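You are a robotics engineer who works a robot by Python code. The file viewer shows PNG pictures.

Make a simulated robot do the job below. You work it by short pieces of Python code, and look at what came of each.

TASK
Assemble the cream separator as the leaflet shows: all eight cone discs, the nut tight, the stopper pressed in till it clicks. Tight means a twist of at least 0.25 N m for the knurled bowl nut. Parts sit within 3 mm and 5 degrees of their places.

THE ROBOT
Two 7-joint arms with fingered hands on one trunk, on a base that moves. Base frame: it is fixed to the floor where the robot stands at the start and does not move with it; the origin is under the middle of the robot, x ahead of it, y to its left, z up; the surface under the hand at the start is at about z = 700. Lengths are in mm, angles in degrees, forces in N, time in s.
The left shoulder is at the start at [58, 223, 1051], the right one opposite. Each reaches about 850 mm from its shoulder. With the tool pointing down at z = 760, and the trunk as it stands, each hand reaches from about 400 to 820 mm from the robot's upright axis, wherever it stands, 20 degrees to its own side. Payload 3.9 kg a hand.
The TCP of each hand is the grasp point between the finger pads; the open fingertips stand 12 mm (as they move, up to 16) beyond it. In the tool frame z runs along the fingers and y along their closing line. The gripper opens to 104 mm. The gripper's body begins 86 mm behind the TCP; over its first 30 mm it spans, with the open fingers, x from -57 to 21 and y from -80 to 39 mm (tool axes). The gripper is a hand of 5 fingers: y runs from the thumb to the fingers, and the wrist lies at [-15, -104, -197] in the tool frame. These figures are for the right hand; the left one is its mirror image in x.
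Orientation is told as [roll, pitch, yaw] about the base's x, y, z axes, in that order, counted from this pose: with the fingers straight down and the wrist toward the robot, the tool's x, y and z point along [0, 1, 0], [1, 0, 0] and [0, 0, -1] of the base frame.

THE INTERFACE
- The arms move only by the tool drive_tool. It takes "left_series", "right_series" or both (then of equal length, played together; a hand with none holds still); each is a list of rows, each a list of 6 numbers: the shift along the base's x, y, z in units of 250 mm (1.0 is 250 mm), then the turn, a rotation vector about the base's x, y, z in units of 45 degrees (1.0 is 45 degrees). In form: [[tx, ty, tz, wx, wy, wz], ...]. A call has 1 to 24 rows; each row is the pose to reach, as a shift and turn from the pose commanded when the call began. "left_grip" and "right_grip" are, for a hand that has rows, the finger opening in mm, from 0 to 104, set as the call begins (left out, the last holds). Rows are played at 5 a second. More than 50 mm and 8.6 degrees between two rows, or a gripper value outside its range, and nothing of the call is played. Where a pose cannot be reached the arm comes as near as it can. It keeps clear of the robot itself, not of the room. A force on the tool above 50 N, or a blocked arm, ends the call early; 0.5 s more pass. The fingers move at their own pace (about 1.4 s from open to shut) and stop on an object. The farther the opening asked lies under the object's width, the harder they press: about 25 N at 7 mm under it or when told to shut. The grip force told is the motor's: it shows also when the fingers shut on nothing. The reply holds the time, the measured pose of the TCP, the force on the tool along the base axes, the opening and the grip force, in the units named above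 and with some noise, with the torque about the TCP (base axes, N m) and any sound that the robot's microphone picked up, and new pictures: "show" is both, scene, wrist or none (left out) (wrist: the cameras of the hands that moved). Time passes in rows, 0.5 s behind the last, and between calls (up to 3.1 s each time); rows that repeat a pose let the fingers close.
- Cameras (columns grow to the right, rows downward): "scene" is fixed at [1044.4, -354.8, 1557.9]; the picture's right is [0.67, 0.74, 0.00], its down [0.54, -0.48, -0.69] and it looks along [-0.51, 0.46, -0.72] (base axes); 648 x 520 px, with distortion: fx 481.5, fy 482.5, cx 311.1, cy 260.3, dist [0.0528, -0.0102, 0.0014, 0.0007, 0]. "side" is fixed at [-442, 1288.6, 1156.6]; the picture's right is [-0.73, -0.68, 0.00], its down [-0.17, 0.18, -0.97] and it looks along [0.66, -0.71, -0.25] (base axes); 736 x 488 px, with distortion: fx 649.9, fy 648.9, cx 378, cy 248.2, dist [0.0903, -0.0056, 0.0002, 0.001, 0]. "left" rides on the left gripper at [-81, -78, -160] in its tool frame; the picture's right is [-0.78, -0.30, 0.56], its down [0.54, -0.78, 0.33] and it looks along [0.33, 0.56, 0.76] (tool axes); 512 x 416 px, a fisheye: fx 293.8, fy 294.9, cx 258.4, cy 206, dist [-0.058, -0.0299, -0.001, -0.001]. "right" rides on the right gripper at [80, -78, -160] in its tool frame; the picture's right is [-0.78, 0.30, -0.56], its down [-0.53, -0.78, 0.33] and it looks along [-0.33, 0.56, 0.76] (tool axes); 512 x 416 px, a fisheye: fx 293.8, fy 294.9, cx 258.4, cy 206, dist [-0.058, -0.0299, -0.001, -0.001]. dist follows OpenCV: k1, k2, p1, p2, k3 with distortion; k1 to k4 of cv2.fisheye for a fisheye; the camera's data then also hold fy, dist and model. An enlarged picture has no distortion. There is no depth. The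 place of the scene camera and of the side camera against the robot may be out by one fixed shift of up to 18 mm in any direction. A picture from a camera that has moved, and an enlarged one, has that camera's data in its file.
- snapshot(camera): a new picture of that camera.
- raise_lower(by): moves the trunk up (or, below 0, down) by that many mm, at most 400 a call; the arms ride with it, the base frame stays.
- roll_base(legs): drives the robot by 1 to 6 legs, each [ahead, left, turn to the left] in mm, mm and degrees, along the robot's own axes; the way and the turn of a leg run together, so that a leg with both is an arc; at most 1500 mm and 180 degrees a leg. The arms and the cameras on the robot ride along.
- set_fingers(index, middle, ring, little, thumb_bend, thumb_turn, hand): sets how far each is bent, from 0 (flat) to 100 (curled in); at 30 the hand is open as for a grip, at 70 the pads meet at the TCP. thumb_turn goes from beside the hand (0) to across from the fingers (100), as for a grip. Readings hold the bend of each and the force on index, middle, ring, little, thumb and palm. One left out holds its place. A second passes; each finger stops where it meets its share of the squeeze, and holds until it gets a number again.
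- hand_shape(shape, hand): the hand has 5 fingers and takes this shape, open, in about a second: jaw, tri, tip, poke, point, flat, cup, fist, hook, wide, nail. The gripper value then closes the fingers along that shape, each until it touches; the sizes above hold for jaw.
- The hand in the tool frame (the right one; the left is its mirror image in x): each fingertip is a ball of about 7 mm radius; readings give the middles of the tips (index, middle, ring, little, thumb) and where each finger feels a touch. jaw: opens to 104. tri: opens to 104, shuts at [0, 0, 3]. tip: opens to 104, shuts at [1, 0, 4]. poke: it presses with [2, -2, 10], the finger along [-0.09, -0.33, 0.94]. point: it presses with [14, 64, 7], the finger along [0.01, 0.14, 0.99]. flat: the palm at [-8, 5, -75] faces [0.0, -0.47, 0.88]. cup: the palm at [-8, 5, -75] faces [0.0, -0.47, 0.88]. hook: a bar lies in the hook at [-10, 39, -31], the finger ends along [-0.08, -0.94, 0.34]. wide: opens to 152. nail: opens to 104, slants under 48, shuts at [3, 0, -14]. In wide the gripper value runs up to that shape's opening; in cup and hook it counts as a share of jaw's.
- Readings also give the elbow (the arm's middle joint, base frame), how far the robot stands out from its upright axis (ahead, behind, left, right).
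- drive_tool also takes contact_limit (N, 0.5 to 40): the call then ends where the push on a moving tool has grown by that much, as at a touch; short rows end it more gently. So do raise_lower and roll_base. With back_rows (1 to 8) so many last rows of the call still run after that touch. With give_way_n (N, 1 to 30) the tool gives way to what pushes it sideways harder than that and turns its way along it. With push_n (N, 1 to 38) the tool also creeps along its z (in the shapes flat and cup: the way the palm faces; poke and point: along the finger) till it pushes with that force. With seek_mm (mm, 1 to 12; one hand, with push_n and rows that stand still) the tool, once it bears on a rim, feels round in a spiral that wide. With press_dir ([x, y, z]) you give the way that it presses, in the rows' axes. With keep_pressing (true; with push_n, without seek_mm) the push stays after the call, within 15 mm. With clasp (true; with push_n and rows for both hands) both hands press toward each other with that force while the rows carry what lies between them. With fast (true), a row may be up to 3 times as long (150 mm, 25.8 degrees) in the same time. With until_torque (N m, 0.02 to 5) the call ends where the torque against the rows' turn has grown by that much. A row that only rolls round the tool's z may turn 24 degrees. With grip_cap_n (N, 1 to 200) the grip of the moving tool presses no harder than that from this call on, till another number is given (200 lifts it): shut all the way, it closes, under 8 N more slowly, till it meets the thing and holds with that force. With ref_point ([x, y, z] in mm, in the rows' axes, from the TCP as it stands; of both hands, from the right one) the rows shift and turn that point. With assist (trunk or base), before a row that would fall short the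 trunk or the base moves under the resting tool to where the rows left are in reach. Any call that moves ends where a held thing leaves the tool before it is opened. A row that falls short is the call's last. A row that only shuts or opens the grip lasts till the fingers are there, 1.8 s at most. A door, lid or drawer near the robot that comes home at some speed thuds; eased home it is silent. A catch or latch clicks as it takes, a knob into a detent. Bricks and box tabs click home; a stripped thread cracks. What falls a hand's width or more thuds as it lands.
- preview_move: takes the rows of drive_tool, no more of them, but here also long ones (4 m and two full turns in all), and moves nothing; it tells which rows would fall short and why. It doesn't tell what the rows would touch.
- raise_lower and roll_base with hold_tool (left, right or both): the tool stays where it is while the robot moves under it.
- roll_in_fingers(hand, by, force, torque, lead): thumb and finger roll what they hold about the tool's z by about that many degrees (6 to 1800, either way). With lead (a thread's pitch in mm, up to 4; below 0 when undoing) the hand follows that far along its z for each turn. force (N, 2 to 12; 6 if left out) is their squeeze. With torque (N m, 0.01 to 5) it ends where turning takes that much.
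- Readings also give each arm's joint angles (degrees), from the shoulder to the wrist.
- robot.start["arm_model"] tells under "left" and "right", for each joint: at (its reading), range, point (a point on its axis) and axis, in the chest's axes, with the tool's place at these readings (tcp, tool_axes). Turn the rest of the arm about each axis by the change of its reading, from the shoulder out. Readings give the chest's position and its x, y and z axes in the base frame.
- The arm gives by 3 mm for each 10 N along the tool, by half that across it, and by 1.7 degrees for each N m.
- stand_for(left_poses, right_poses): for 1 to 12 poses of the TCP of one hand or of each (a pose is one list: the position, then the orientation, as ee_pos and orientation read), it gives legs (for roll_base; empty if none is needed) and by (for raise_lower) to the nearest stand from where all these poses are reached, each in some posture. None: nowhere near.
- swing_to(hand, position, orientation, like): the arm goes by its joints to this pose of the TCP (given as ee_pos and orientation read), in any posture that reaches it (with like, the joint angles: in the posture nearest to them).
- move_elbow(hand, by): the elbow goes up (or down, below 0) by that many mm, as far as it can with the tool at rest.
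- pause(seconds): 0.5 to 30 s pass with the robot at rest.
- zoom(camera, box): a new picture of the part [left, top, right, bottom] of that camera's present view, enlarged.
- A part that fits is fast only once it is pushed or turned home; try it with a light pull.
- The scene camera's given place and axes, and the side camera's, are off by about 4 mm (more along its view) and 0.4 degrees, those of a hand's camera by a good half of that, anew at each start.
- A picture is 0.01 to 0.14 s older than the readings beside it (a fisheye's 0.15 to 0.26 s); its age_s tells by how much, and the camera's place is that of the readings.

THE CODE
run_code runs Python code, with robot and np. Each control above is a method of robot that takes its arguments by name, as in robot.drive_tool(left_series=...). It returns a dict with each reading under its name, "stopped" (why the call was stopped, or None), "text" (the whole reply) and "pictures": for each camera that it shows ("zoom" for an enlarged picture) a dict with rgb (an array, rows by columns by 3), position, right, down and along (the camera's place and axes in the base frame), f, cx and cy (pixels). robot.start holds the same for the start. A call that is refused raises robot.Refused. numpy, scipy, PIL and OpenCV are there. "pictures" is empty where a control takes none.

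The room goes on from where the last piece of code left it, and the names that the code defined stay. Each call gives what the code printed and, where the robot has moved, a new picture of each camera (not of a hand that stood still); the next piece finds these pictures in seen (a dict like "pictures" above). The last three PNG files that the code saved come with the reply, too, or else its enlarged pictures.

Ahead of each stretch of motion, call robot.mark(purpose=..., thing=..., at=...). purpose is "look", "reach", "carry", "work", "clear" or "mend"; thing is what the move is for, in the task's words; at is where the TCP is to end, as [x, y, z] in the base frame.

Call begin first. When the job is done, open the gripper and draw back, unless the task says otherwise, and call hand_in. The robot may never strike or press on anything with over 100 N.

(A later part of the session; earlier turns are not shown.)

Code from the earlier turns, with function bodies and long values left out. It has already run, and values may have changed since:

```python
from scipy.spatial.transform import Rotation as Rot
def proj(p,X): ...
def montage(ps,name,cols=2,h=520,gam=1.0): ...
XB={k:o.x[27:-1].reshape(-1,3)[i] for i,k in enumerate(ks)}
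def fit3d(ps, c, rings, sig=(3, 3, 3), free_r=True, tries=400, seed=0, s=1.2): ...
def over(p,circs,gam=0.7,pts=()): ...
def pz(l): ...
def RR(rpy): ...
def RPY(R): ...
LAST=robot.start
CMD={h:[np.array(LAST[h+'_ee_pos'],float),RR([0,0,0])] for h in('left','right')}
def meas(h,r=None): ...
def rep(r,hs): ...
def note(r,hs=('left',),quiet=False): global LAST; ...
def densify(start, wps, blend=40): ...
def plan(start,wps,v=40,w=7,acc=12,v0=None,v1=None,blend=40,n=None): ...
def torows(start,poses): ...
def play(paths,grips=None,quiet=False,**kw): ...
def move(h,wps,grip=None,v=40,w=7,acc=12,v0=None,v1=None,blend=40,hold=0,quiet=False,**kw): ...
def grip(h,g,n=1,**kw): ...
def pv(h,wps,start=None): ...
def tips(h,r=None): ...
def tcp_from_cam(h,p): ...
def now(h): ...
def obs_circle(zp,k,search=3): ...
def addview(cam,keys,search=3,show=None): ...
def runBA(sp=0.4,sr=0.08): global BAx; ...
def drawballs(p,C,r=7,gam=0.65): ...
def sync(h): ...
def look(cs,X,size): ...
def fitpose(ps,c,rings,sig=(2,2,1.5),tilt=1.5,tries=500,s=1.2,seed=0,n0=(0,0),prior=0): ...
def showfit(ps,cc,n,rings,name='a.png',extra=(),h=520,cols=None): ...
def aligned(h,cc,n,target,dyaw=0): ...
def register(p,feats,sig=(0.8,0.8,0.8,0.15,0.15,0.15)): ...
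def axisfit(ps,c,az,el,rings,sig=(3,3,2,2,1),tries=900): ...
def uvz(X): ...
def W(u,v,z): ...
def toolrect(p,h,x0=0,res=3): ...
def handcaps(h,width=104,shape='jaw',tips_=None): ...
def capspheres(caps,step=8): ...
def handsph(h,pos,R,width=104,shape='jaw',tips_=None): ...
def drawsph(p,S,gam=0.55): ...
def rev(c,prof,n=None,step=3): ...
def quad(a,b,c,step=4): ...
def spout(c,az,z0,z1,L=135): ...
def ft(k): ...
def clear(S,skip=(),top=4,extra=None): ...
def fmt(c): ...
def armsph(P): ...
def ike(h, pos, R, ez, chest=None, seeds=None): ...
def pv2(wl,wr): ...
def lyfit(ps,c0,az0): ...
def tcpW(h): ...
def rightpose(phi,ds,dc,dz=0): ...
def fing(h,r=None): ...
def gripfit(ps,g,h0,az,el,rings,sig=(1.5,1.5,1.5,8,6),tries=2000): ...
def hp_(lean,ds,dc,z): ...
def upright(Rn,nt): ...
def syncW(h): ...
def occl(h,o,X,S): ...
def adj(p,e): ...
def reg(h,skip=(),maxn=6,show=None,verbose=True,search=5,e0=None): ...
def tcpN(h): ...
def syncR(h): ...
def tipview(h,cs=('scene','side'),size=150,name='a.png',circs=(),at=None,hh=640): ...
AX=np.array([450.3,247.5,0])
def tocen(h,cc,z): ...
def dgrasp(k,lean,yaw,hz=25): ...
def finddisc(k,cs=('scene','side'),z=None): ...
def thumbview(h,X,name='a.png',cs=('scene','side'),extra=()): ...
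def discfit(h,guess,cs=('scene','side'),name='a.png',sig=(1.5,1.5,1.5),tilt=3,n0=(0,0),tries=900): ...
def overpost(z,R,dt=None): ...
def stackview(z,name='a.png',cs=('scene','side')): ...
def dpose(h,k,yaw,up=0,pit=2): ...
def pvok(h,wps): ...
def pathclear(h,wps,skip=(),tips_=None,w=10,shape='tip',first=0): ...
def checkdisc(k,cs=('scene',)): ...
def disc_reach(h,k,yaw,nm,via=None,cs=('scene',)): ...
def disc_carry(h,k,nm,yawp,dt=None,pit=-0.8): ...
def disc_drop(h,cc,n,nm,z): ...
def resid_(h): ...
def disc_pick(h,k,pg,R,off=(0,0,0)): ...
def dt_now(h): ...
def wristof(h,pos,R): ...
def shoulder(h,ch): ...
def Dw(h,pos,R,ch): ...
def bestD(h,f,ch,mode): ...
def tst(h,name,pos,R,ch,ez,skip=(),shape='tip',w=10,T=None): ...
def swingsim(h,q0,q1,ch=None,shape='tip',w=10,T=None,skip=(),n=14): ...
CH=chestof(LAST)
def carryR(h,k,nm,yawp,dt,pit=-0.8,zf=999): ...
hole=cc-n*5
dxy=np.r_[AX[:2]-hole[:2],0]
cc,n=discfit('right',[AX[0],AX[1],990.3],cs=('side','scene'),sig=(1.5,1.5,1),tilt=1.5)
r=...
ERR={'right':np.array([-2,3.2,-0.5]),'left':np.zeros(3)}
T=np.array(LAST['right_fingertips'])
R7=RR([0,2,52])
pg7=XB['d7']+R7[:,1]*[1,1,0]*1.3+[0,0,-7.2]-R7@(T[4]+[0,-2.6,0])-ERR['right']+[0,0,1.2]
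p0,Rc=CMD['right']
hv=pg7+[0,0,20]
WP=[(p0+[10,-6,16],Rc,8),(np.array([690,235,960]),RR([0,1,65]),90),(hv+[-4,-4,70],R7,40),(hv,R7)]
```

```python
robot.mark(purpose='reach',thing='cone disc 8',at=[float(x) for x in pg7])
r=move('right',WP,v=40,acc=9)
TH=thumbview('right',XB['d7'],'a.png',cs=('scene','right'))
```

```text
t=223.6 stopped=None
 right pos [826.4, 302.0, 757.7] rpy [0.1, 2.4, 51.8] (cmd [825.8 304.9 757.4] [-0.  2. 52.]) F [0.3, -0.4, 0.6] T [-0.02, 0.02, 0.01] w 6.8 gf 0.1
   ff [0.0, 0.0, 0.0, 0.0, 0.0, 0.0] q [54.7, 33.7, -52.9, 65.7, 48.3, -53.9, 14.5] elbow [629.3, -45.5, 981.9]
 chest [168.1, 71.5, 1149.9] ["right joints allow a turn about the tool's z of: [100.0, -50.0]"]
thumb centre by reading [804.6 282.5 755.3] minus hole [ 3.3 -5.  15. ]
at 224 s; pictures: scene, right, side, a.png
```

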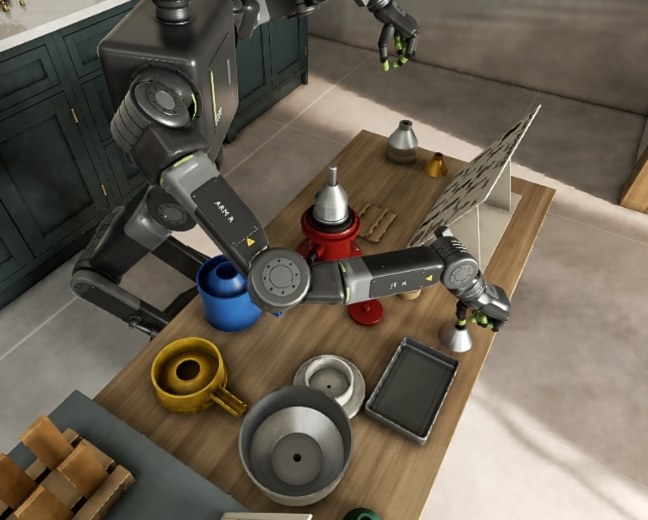

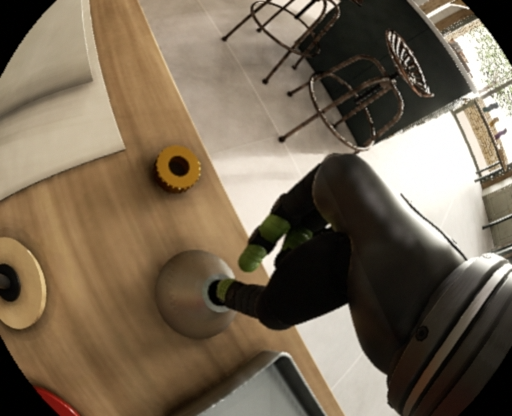

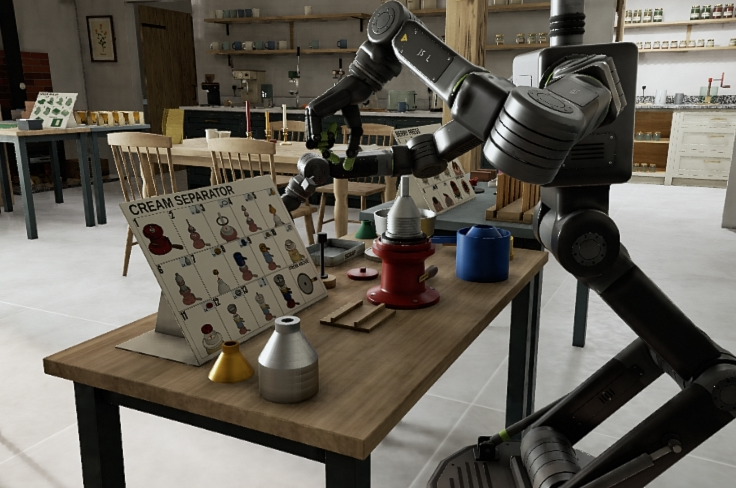

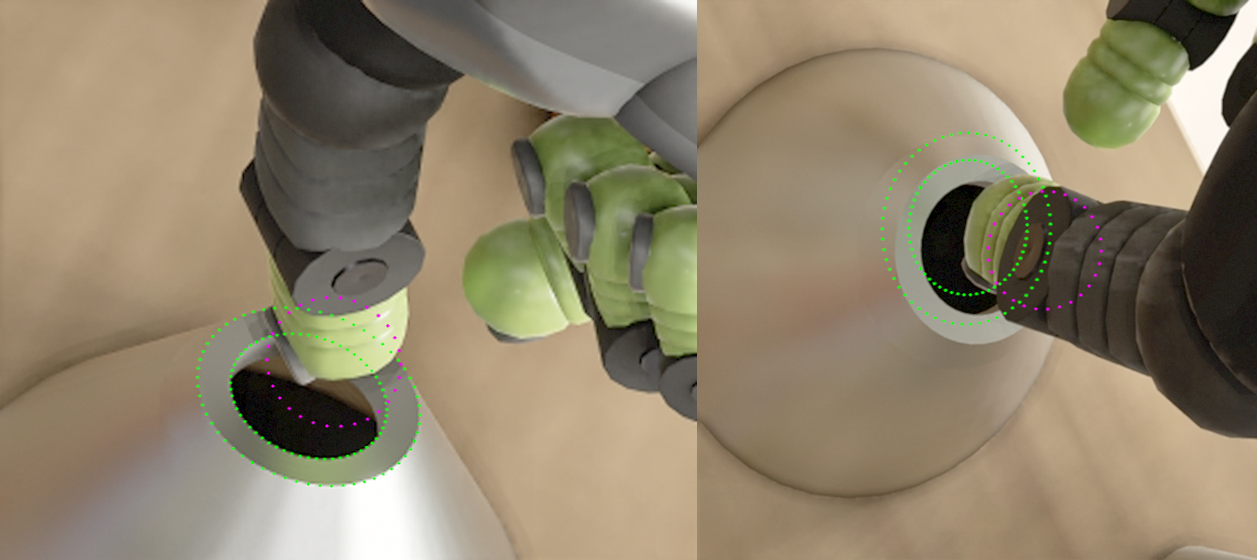

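```python
p0=CMD['right'][0]; d=np.array([1.2,0.1,0])
r=move('right',[(p0+d+[0,0,-6],R7,2),(p0+d+[0,0,-21.5],R7)],v=5,acc=3,v0=4,v1=2,contact_limit=3); assert not r['stopped']
r=note(robot.set_fingers(hand='right',thumb_bend=68,index=76),quiet=True); fing('right')
TH=thumbview('right',XB['d7'],'a.png',cs=('scene','right'))
```

```text
t=225.2 stopped=None
 right pos [827.1, 304.3, 735.9] rpy [0.1, 2.4, 51.8] (cmd [827.  305.  735.9] [-0.  2. 52.]) F [0.0, 0.0, 0.2] T [0.02, 0.0, 0.01] w 6.8 gf 0.0
   ff [0.1, 0.0, 0.0, 0.0, 0.0, 0.0] q [53.7, 32.1, -53.0, 62.1, 48.0, -51.1, 13.0] elbow [623.3, -40.7, 976.7]
 chest [168.1, 71.5, 1149.9] ["right joints allow a turn about the tool's z of: [90.0, -50.0]"]
 tips [[5.4, -4.7, -5.4], [-9.4, -13.2, -44.2], [-23.6, -13.8, -54.3], [-35.1, -13.5, -61.2], [5.1, -19.5, 4.0]] 
 touch [[8.3, -6.7, 2.1], None, None, None, [6.8, -13.2, 2.5]] ff [4.9, 0.1, 0.0, 0.1, 4.8, 0.1] bend [75.0, 93.0, 95.0, 96.0, 69.0, 99.0]
thumb centre by reading [808.5 289.1 732.7] minus hole [ 7.3  1.6 -7.6]
at 227 s; pictures: scene, right, side, a.png
```

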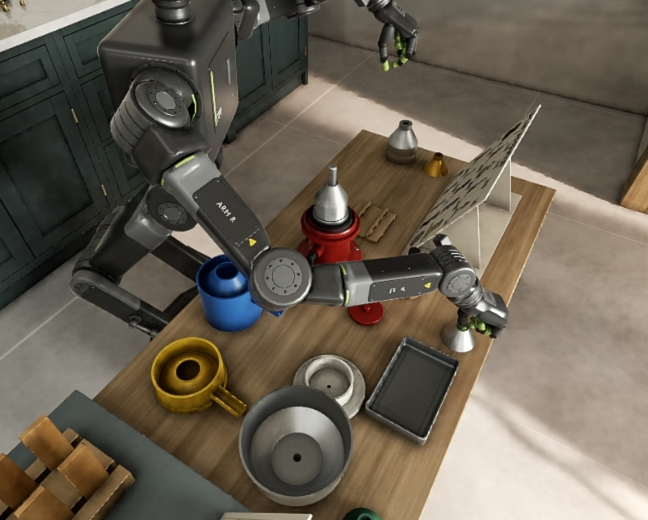

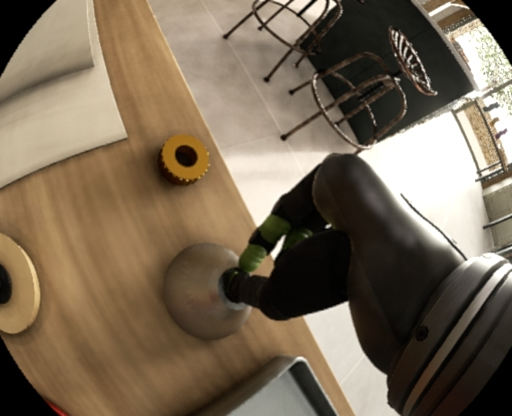

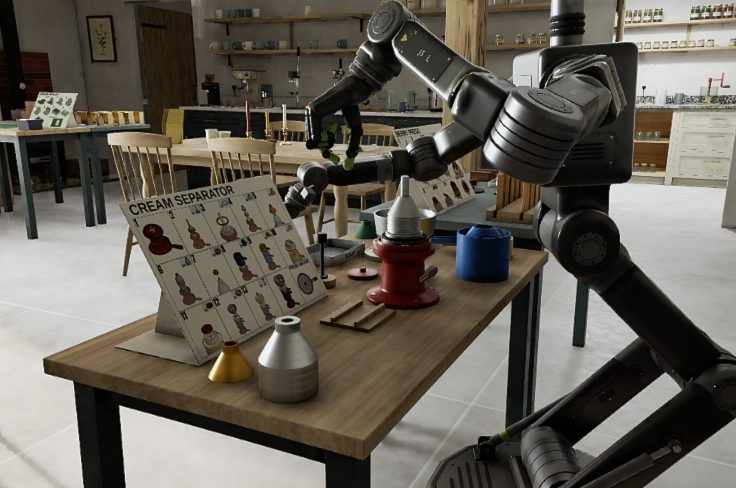

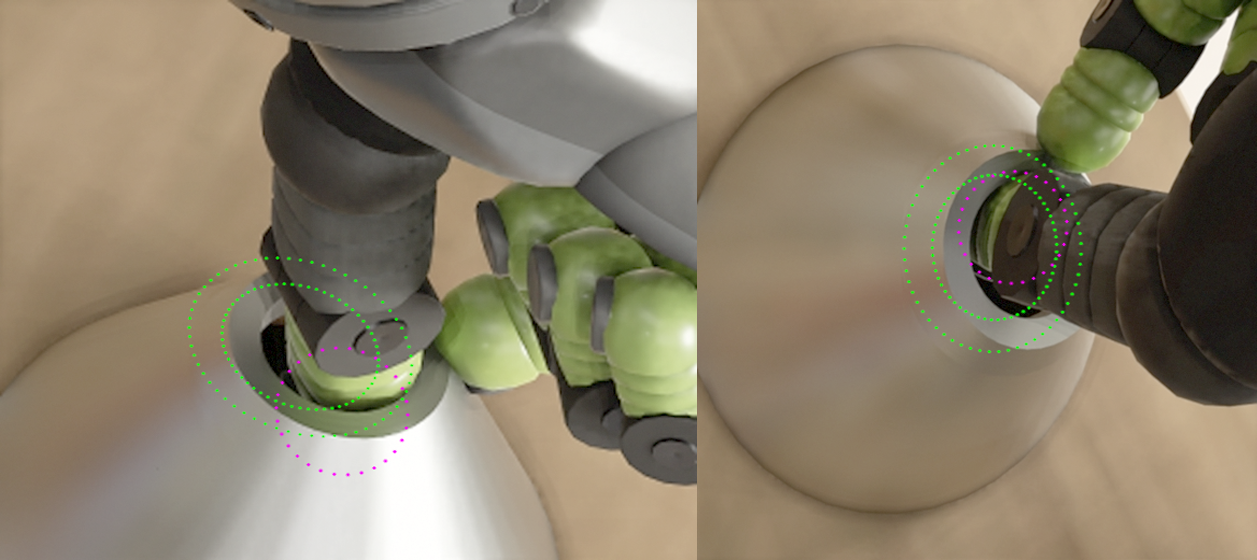

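```python
dt=np.array([7.5,-21,-2.0])
carryR('right','d7','cone disc 8',100,dt)
cc,n=discfit('right',[AX[0],AX[1],998],cs=('side','scene'),sig=(2,2,1.5),tilt=2.5); print(cc[:2]-AX[:2]); fing('right')
```

```text
None [4.8, 0.0, 0.0, 0.1, 4.4, 0.1] [67.7, 35.7, -51.3, 135.0, 70.7, -88.0, 28.9] [654.2, -34.7, 1039.2]
fit [450.23, 248.64, 997.8] tilt [-3.32, -10.92] score 1.85
top in tool [  8.7 -19.    0.1] axis in tool [0.09, -0.168, -0.982]
[-0.1  1.1]
 tips [[5.4, -4.7, -5.4], [-9.4, -13.2, -44.2], [-23.6, -13.8, -54.3], [-35.1, -13.5, -61.2], [5.9, -17.6, 3.7]] 
 touch [[5.2, -6.5, -0.8], None, None, None, [5.9, -11.8, 0.7]] ff [4.8, 0.0, 0.0, 0.1, 4.4, 0.1] bend [76.0, 93.0, 95.0, 96.0, 68.0, 98.0]
at 231 s; pictures: scene, right, side, a.png
```

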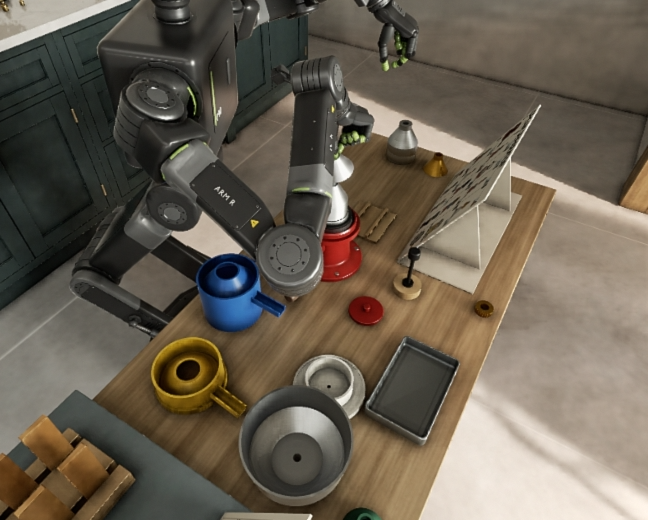

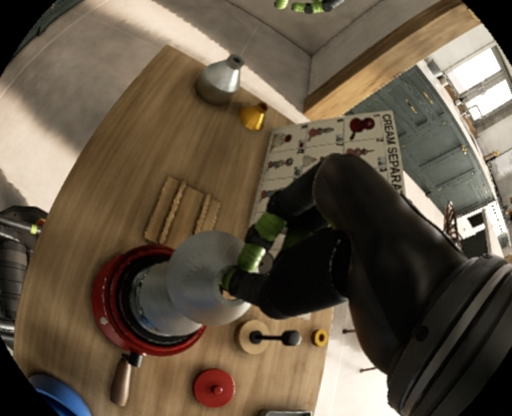

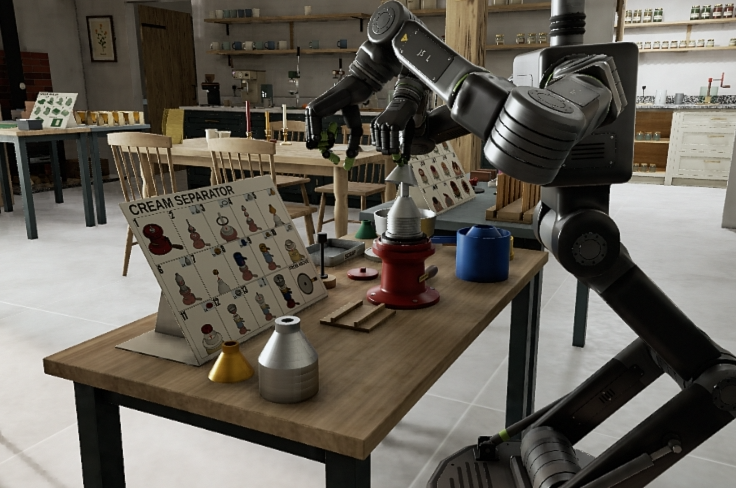

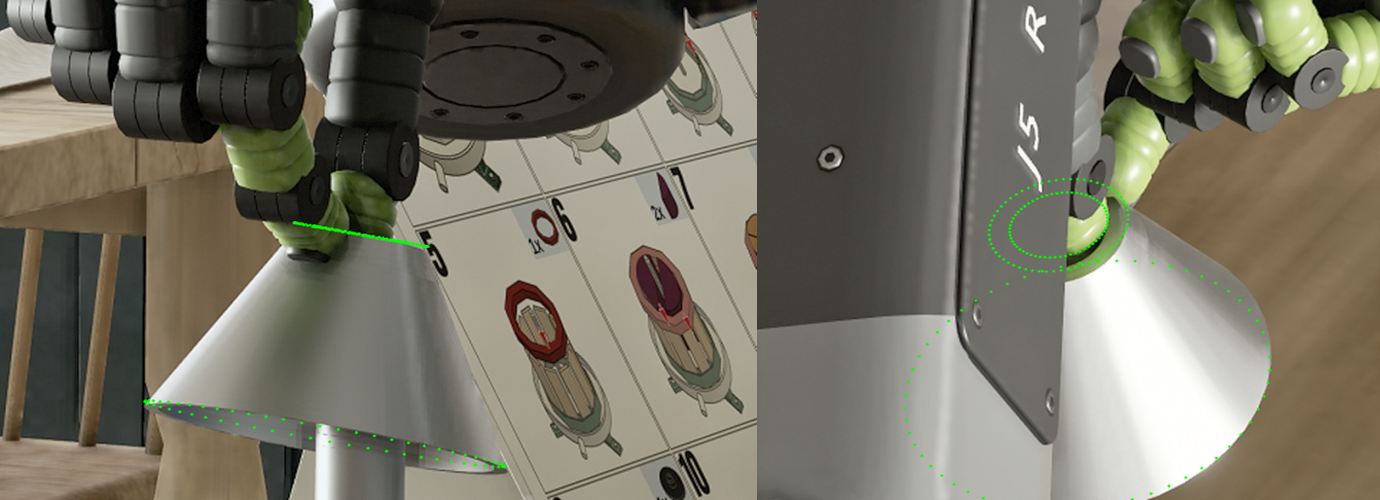

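```python
cc,n=discfit('right',cc-[0,0,1],cs=('side','scene'),sig=(1.5,1.5,1.5),tilt=3,n0=(-1.5,-14))
def level(h,cc,n,tgt):
    p,Rm=meas(h); p0,Rc=CMD[h]
    ax=np.cross(n,[0,0,1]); s=np.linalg.norm(ax); Q=Rot.from_rotvec(ax/max(s,1e-9)*np.arcsin(s)).as_matrix()
    return np.array(tgt,float)+Q@(p-cc)+(p0-p),Q@Rc
p1,R1=level('right',cc,n,[AX[0],AX[1],990.3]); print(p1,RPY(R1)); assert pvok('right',[(p1,R1)])
r=move('right',[(p1,R1)],v=14,w=3,acc=5,quiet=True); print(r['stopped'],r['right_force'],r['right_finger forces'],r['right_joint angles'])
cc,n=discfit('right',[AX[0],AX[1],990.3],cs=('side','scene'),sig=(1.5,1.5,1),tilt=2.5,name='b.png'); print(cc[:2]-AX[:2])
```

```text
fit [449.7, 248.94, 997.08] tilt [-4.64, -9.15] score 1.82
top in tool [  9.2 -18.6   0.9] axis in tool [0.107, -0.134, -0.985]
[454.6 267.9 986.9] [  6.1   7.4 100.4]
None [0.2, -0.3, -0.8] [4.7, 0.1, 0.0, 0.0, 4.3, 0.2] [69.0, 33.2, -52.7, 127.9, 77.9, -91.4, 27.9]
fit [450.98, 247.5, 990.36] tilt [4.84, -6.52] score 2.00
top in tool [  7.1 -19.8   0.9] axis in tool [0.041, -0.25, -0.967]
[0.7 0. ]
at 232 s; pictures: scene, right, side, a.png, b.png
```

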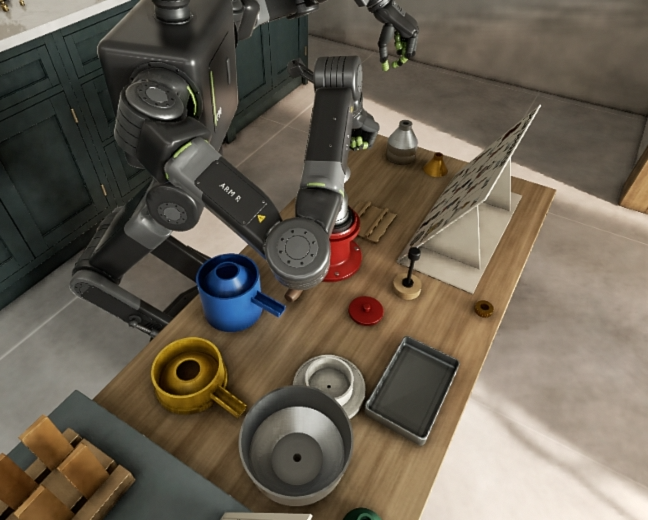

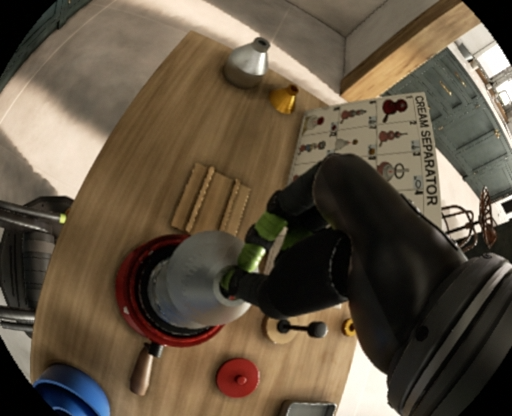

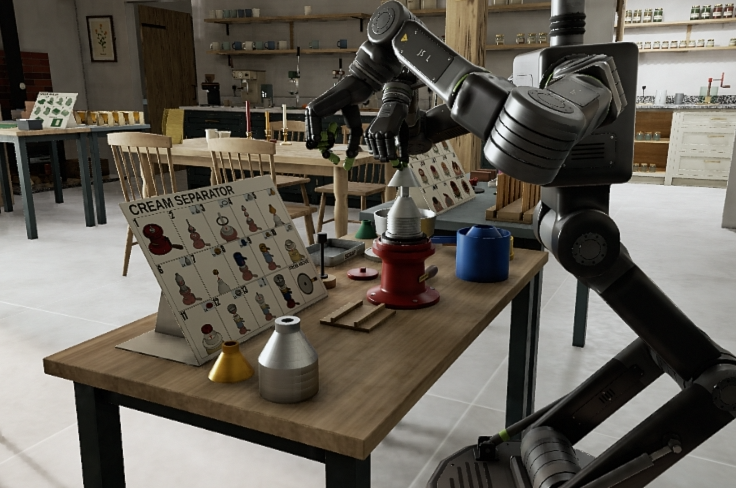

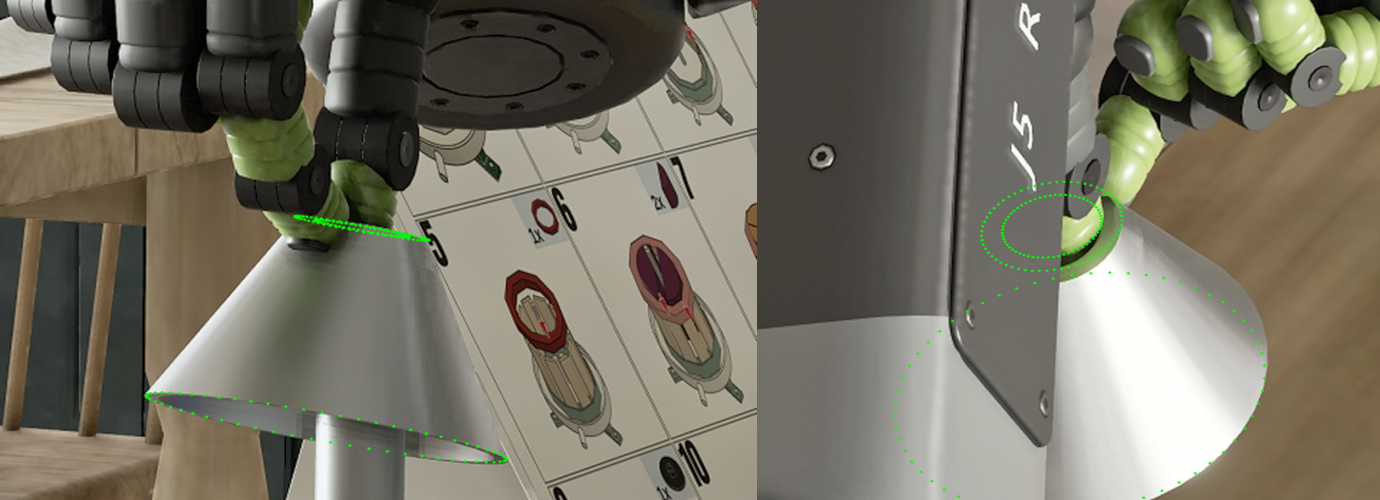

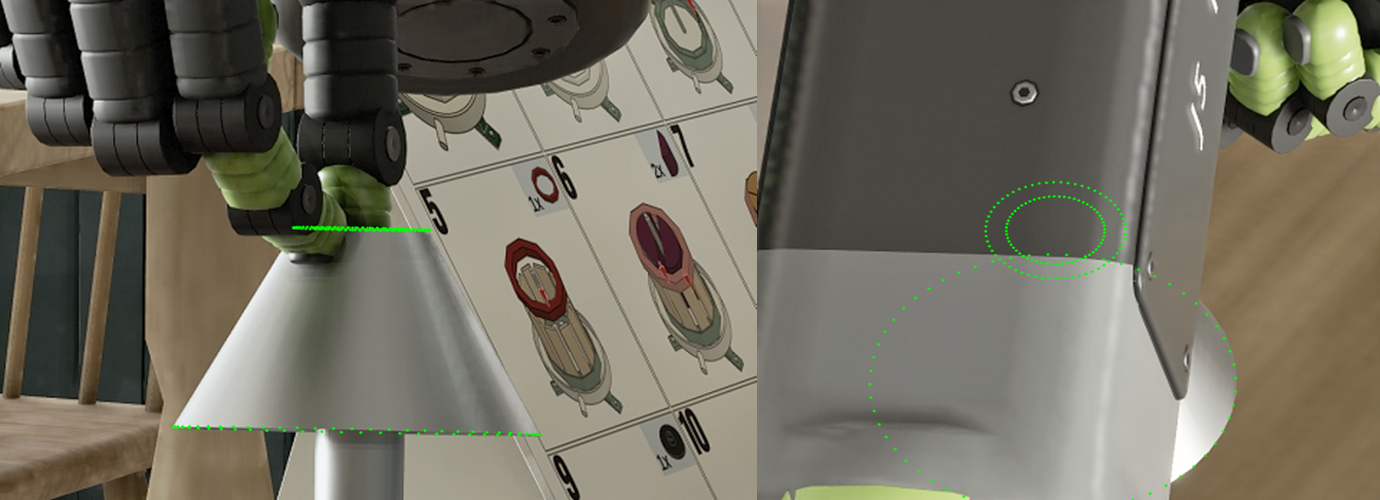

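```python
p1,R1=level('right',cc,n,[AX[0],AX[1],990.0]); print(p1,RPY(R1)); assert pvok('right',[(p1,R1)])
r=move('right',[(p1,R1)],v=14,w=3,acc=5,quiet=True); print(r['stopped'],r['right_force'],r['right_finger forces'],r['right_joint angles'])
cc,n=discfit('right',[AX[0],AX[1],990.3],cs=('side','scene'),sig=(1.5,1.5,1),tilt=2.5,name='a.png'); print(cc[:2]-AX[:2])
if np.linalg.norm((cc-n*5-AX)[:2])<2.5 and n[2]>0.996:
    robot.mark(purpose='clear',thing='cone disc 8',at=[float(x) for x in meas('right')[0]])
    r=note(robot.set_fingers(hand='right',thumb_bend=59),quiet=True); fing('right')
    print(stackview(935.8,'b.png'))
```

```text
[454.2 267.6 984.5] [ 2.5 14.6 99.6]
None [-0.5, -0.6, 0.1] [4.7, 0.1, 0.0, 0.1, 4.3, 0.0] [73.3, 28.8, -57.1, 125.4, 77.5, -98.0, 30.5]
fit [447.63, 250.19, 988.93] tilt [0.77, -1.63] score 1.43
top in tool [ 10.9 -17.2  -0.9] axis in tool [0.032, -0.278, -0.96]
[-2.7  2.7]
at 234 s; pictures: scene, right, side, a.png
```

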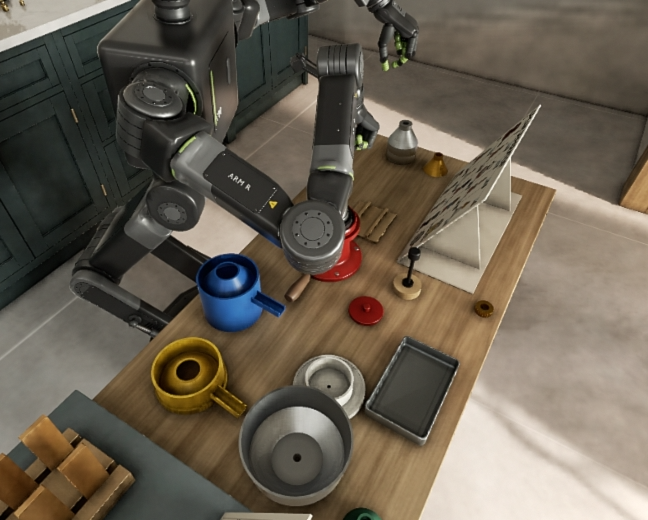

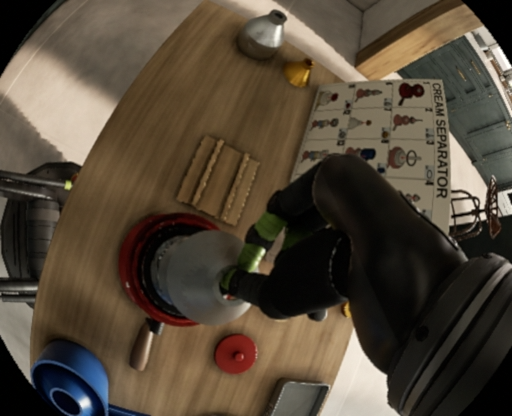

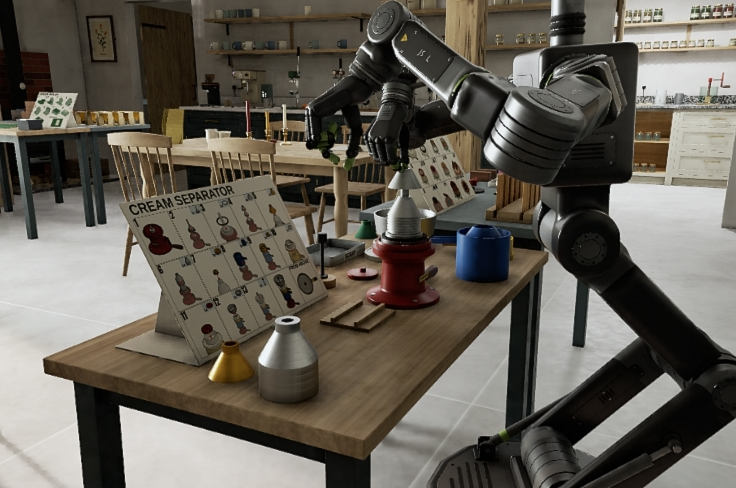

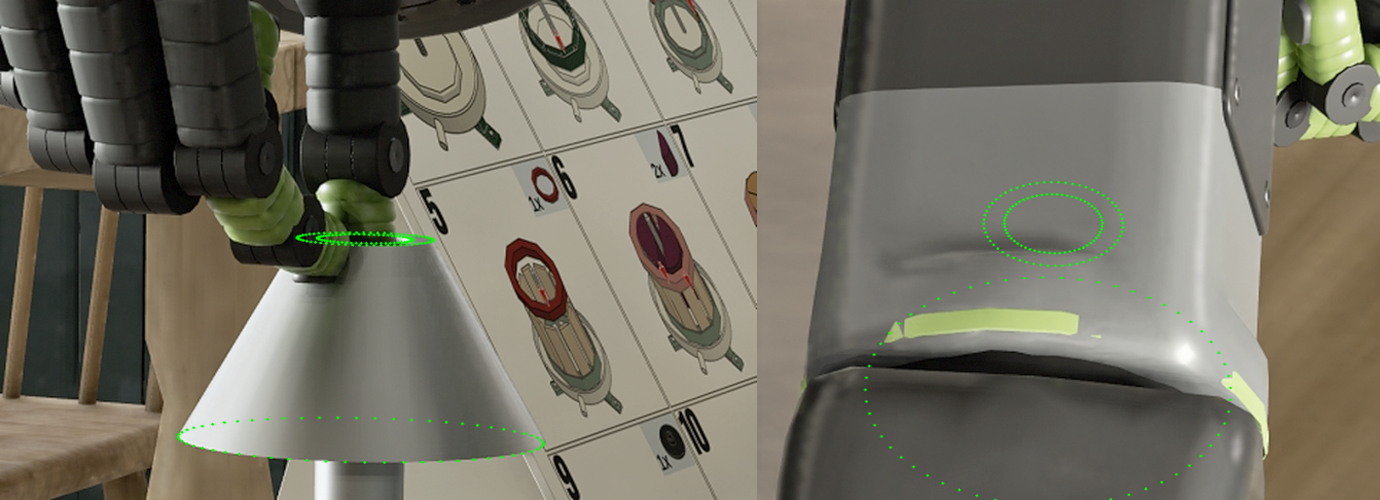

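```python
p,R=meas('right'); e=p+R@np.array([8,-19.3,0.9]); print(e-np.r_[AX[:2],0]); assert np.linalg.norm((e-AX)[:2])<2.5
robot.mark(purpose='clear',thing='cone disc 8',at=[float(x) for x in p])
r=note(robot.set_fingers(hand='right',thumb_bend=59),quiet=True); fing('right')
print(stackview(935.8,'b.png',cs=('side',)))
```

```text
[  0.5   0.7 987.6]
 tips [[4.6, -4.9, -5.3], [-9.4, -13.2, -44.2], [-23.6, -13.8, -54.3], [-35.1, -13.5, -61.2], [1.6, -30.2, 3.4]] 
 touch None ff [0.1, 0.0, 0.0, 0.0, 0.1, 0.0] bend [75.0, 93.0, 95.0, 96.0, 56.0, 99.0]
fit [450.15, 248.02, 935.4] tilt [-0.03, -0.45] score 2.32
[450.1 248.  935.4]
at 235 s; pictures: scene, right, side, b.png
```

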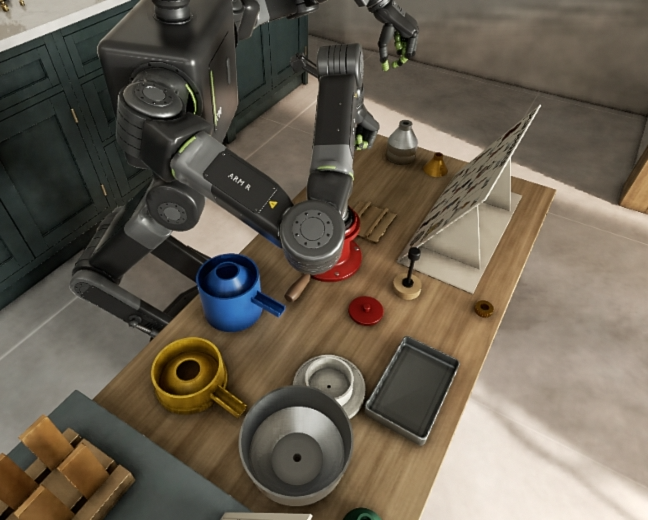

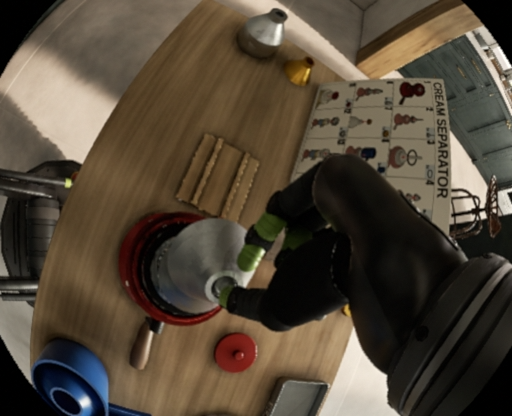

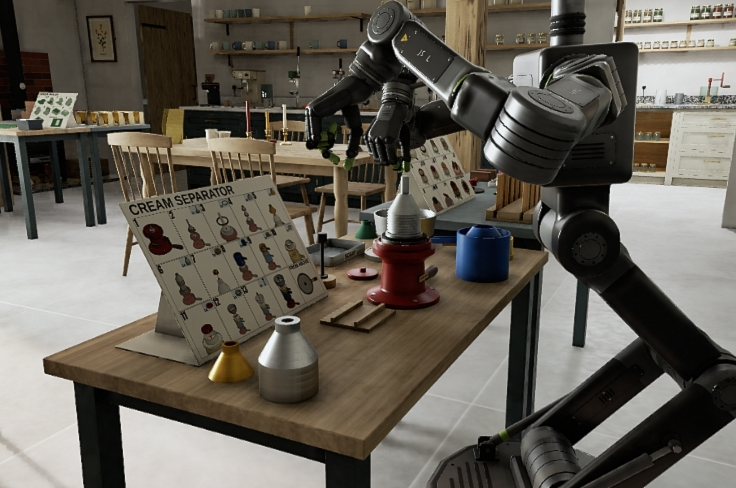

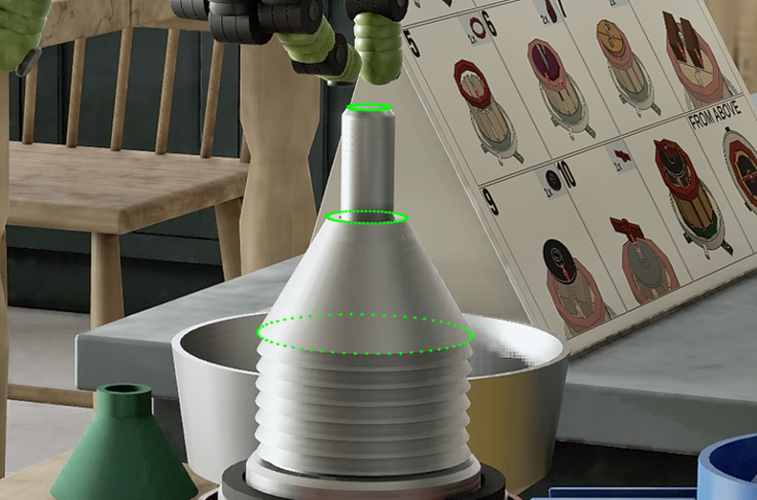

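```python
BR=[(0,13.5),(0,9.5),(-12,13.5),(-52,36.5)]
ps=look(('scene','side'),XB['brass']-[0,0,22],110); cb,nb=fitpose(ps,XB['brass'],BR,sig=(1.5,1.5,0.7),tilt=0,tries=150); print(cb-XB['brass'])
Rb=RR([0,0,45]); pgb=cb-Rb@np.array([2.0,0,0])+[0,0,1.0]
pl,Rl=CMD['left']; pr,Rr=CMD['right']
WL=[(pgb+[-8,-14,130],Rb,80),(pgb+[0,0,28],Rb)]
WR=[(pr+[10,-6,18],Rr,8),(np.array([640,225,1010]),RR([0,4,72]),70),(np.array([790,250,900]),RR([0,0,58]))]
print(pathclear('left',WL,['brass'],None,w=50,shape='tri'),pathclear('right',WR,[],np.array(LAST['right_fingertips']),first=2)); pv2(WL,WR)
print(fmt(clear(handsph('left',pgb,Rb,50,'tri'),['brass'],3)))
```

```text
fit [397.57, 736.01, 752.29] tilt [0.0, 0.0] score 3.39
[-0.  0.  0.]
(47.6, 'hood', 22) (34.7, 'stack', 2)
every row is in reach
left fingertips at the last pose, as now bent (base frame): [[399.0, 726.0, 787.0], [390.0, 738.0, 829.0], [376.0, 746.0, 838.0], [367.0, 753.0, 844.0], [385.0, 713.0, 778.0]]
right fingertips at the last pose, as now bent (base frame): [[783.0, 248.0, 905.0], [791.0, 234.0, 945.0], [803.0, 225.0, 954.0], [813.0, 220.0, 961.0], [771.0, 226.0, 896.0]]
hood:36 table:42 leaflet:47
at 235 s; pictures: scene, side, 634_zoom.png, 635_zoom.png
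```

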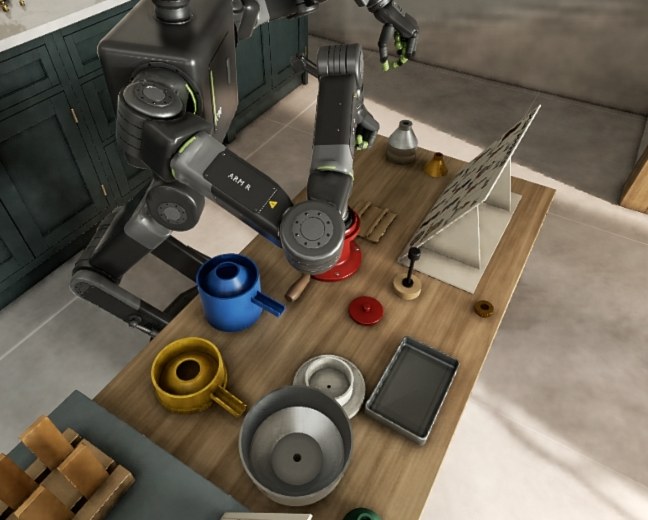

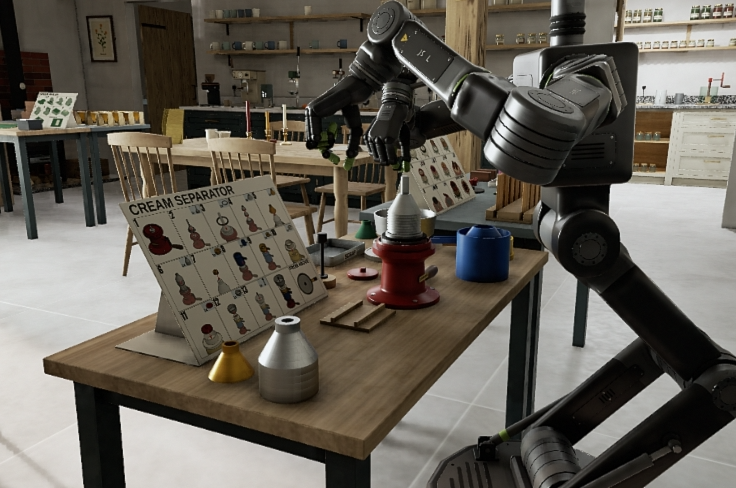

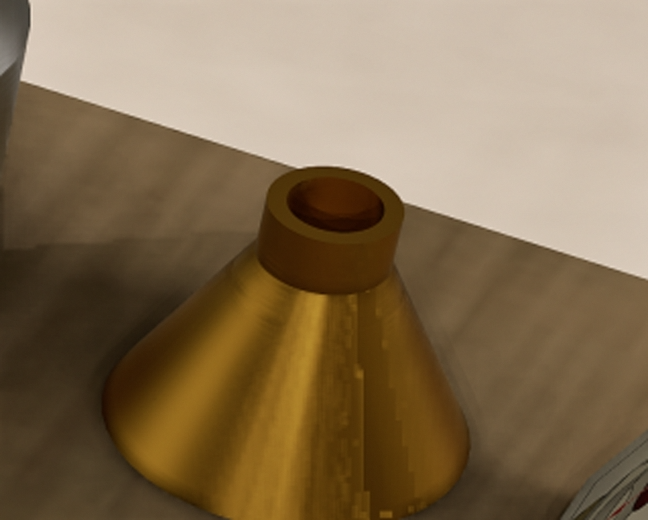

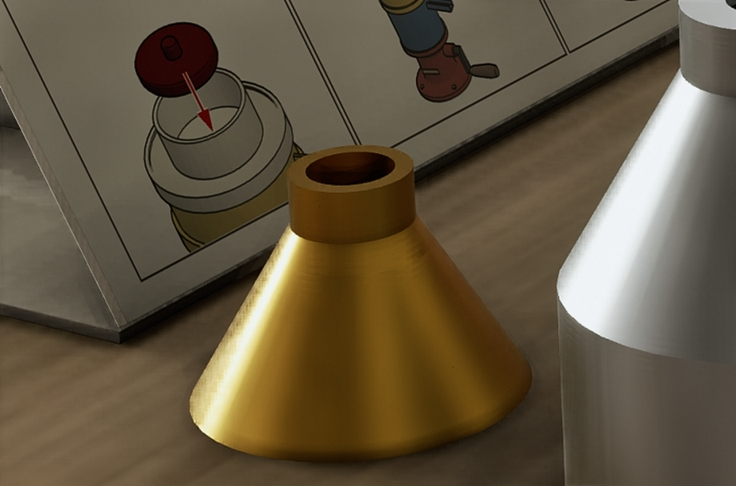

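```python
robot.mark(purpose='reach',thing='brass top disc',at=[float(x) for x in pgb])
r=note(robot.hand_shape(shape='tri',hand='left'),quiet=True)
def both(WL,WR,grips=None,v=38,acc=8,quiet=False,w=7,**kw):
    a=plan(CMD['left'],WL,v=v,acc=acc,w=w); b=plan(CMD['right'],WR,v=v,acc=acc,w=w); N=max(len(a),len(b))
    return play({'left':plan(CMD['left'],WL,v=v,acc=acc,w=w,n=N),'right':plan(CMD['right'],WR,v=v,acc=acc,w=w,n=N)},grips,quiet,**kw)
r=both(WL,WR,{'left':46}); fing('left')
T=tips('left'); ims=[]
for p in look(('scene','side'),cb+[0,0,8],100): ims.append(drawballs({**p,'rgb':over(p,[(cb,13.5)],1)},[T[0],T[1],T[4]],7.8,0.55))
montage(ims,'a.png',h=520,cols=2); print(T[[0,1,4]]-cb)
```

```text
t=240.1 stopped=None
 left pos [399.1, 735.2, 781.5] rpy [0.0, -0.1, 44.9] (cmd [399.  734.6 781.3] [ 0.  0. 45.]) F [-0.5, 0.0, -0.3] T [0.04, 0.03, -0.03] w 46.7 gf 0.0
   ff [0.1, 0.0, 0.0, 0.1, 0.1, 0.0] q [52.2, 48.2, -54.9, 78.9, 44.6, -54.4, 33.4] elbow [31.1, 556.9, 1004.8]
 right pos [790.9, 249.7, 901.9] rpy [-0.2, 0.2, 58.0] (cmd [790. 250. 900.] [ 0.  0. 58.]) F [-0.4, -0.3, -0.4] T [0.0, 0.02, -0.04] w 7.1 gf 0.0
   ff [0.0, 0.1, 0.0, 0.0, 0.0, 0.1] q [58.2, 49.7, -47.3, 93.4, 58.0, -69.1, 16.4] elbow [648.0, -125.7, 1030.8]
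 chest [169.4, 72.5, 1150.1] ["left joints allow a turn about the tool's z of: [80.0, -110.0]", "right joints allow a turn about the tool's z of: [160.0, -100.0]"]
 tips [[-9.3, 29.9, 4.0], [8.6, 30.6, 3.7], [25.2, -7.2, -55.1], [35.9, -7.6, -62.2], [-0.3, -31.0, 3.1]] 
 touch None ff [0.1, 0.0, 0.0, 0.1, 0.1, 0.0] bend [52.0, 52.0, 95.0, 96.0, 52.0, 100.0]
[[ 29.3  13.7  25.3]
 [ 17.1  26.9  25.6]
 [-20.2 -22.9  26.1]]
at 240 s; pictures: scene, right, left, side, a.png
```

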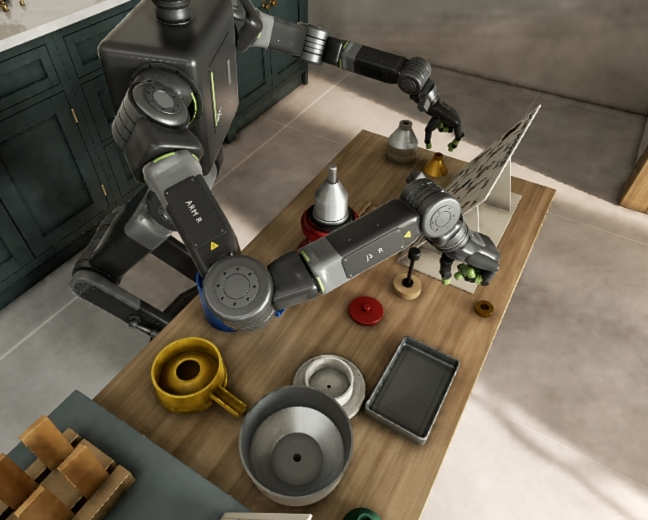

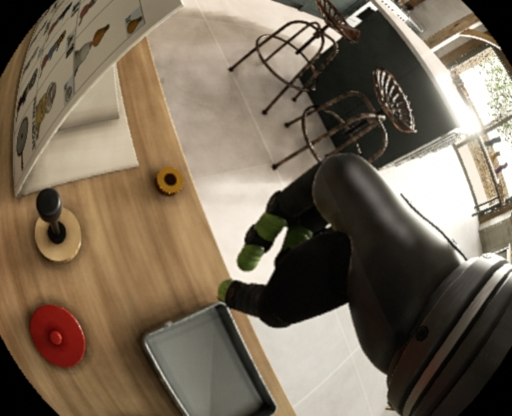

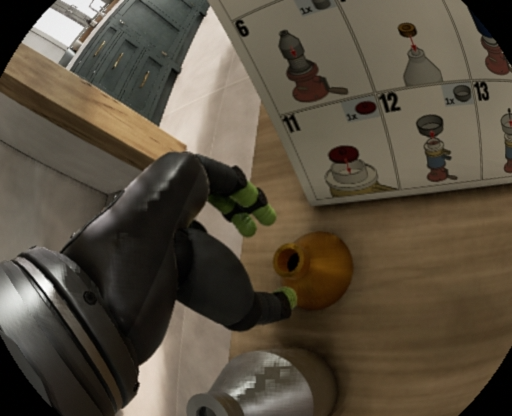

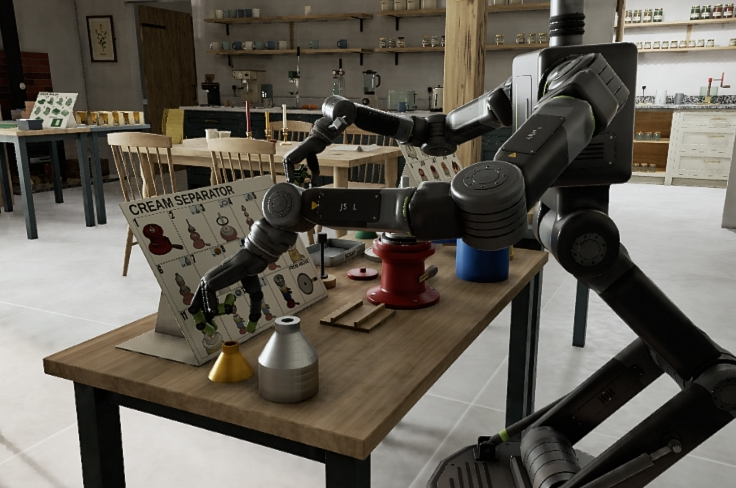

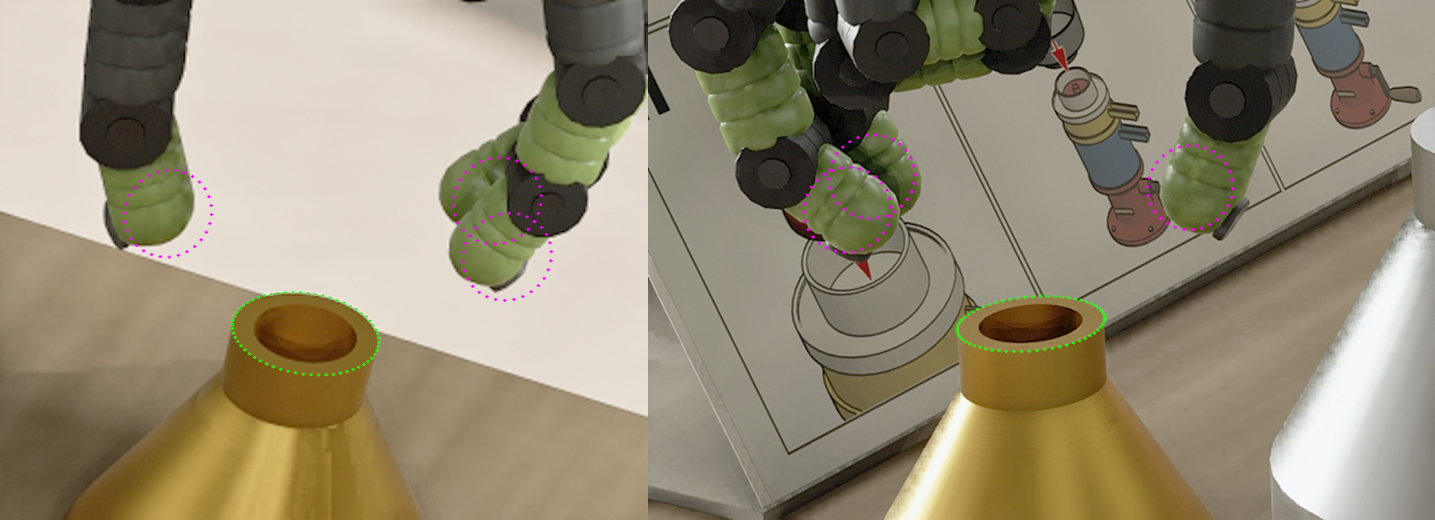

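```python
def pixerr(ps,X,dpx):
    # 3D offset from pixel offsets (in the montage of height h)
    A=[];b=[]
    for p,(du,dv,hh) in zip(ps,dpx):
        sc=p['rgb'].shape[0]/hh; J=np.array([(proj(p,X+e)-proj(p,X))[0] for e in np.eye(3)]).T
        A.append(J); b+= [du*sc,dv*sc]
    A=np.vstack(A); x=np.linalg.lstsq(A,np.array(b),rcond=None)[0]; print('offset',x,'resid px',(A@x-b).round(1)); return x
ps=look(('scene','side'),cb+[0,0,8],100)
e=pixerr(ps,T[0],[(-15,-12,520),(7,0,520)])
pl_=look(('left',),cb+[0,0,15],100)[0]
f=fit3d([pl_],cb,[(0,13.5),(0,9.5),(-52,36.5)],sig=(3,3,0),free_r=False,tries=200); print('brass in left cam',f[0]-cb,f[2])
montage([drawballs({**pl_,'rgb':over(pl_,[(cb,13.5)],1)},[T[0],T[1],T[4]],7.8,0.55)],'a.png',h=700,cols=1)
```

```text
offset [-3.5  0.3  0.8] resid px [ 1.5 -0.5  1.7  0.8]
brass in left cam [ 2.5 -2.9  0. ] 2.78
at 240 s; pictures: a.png
```

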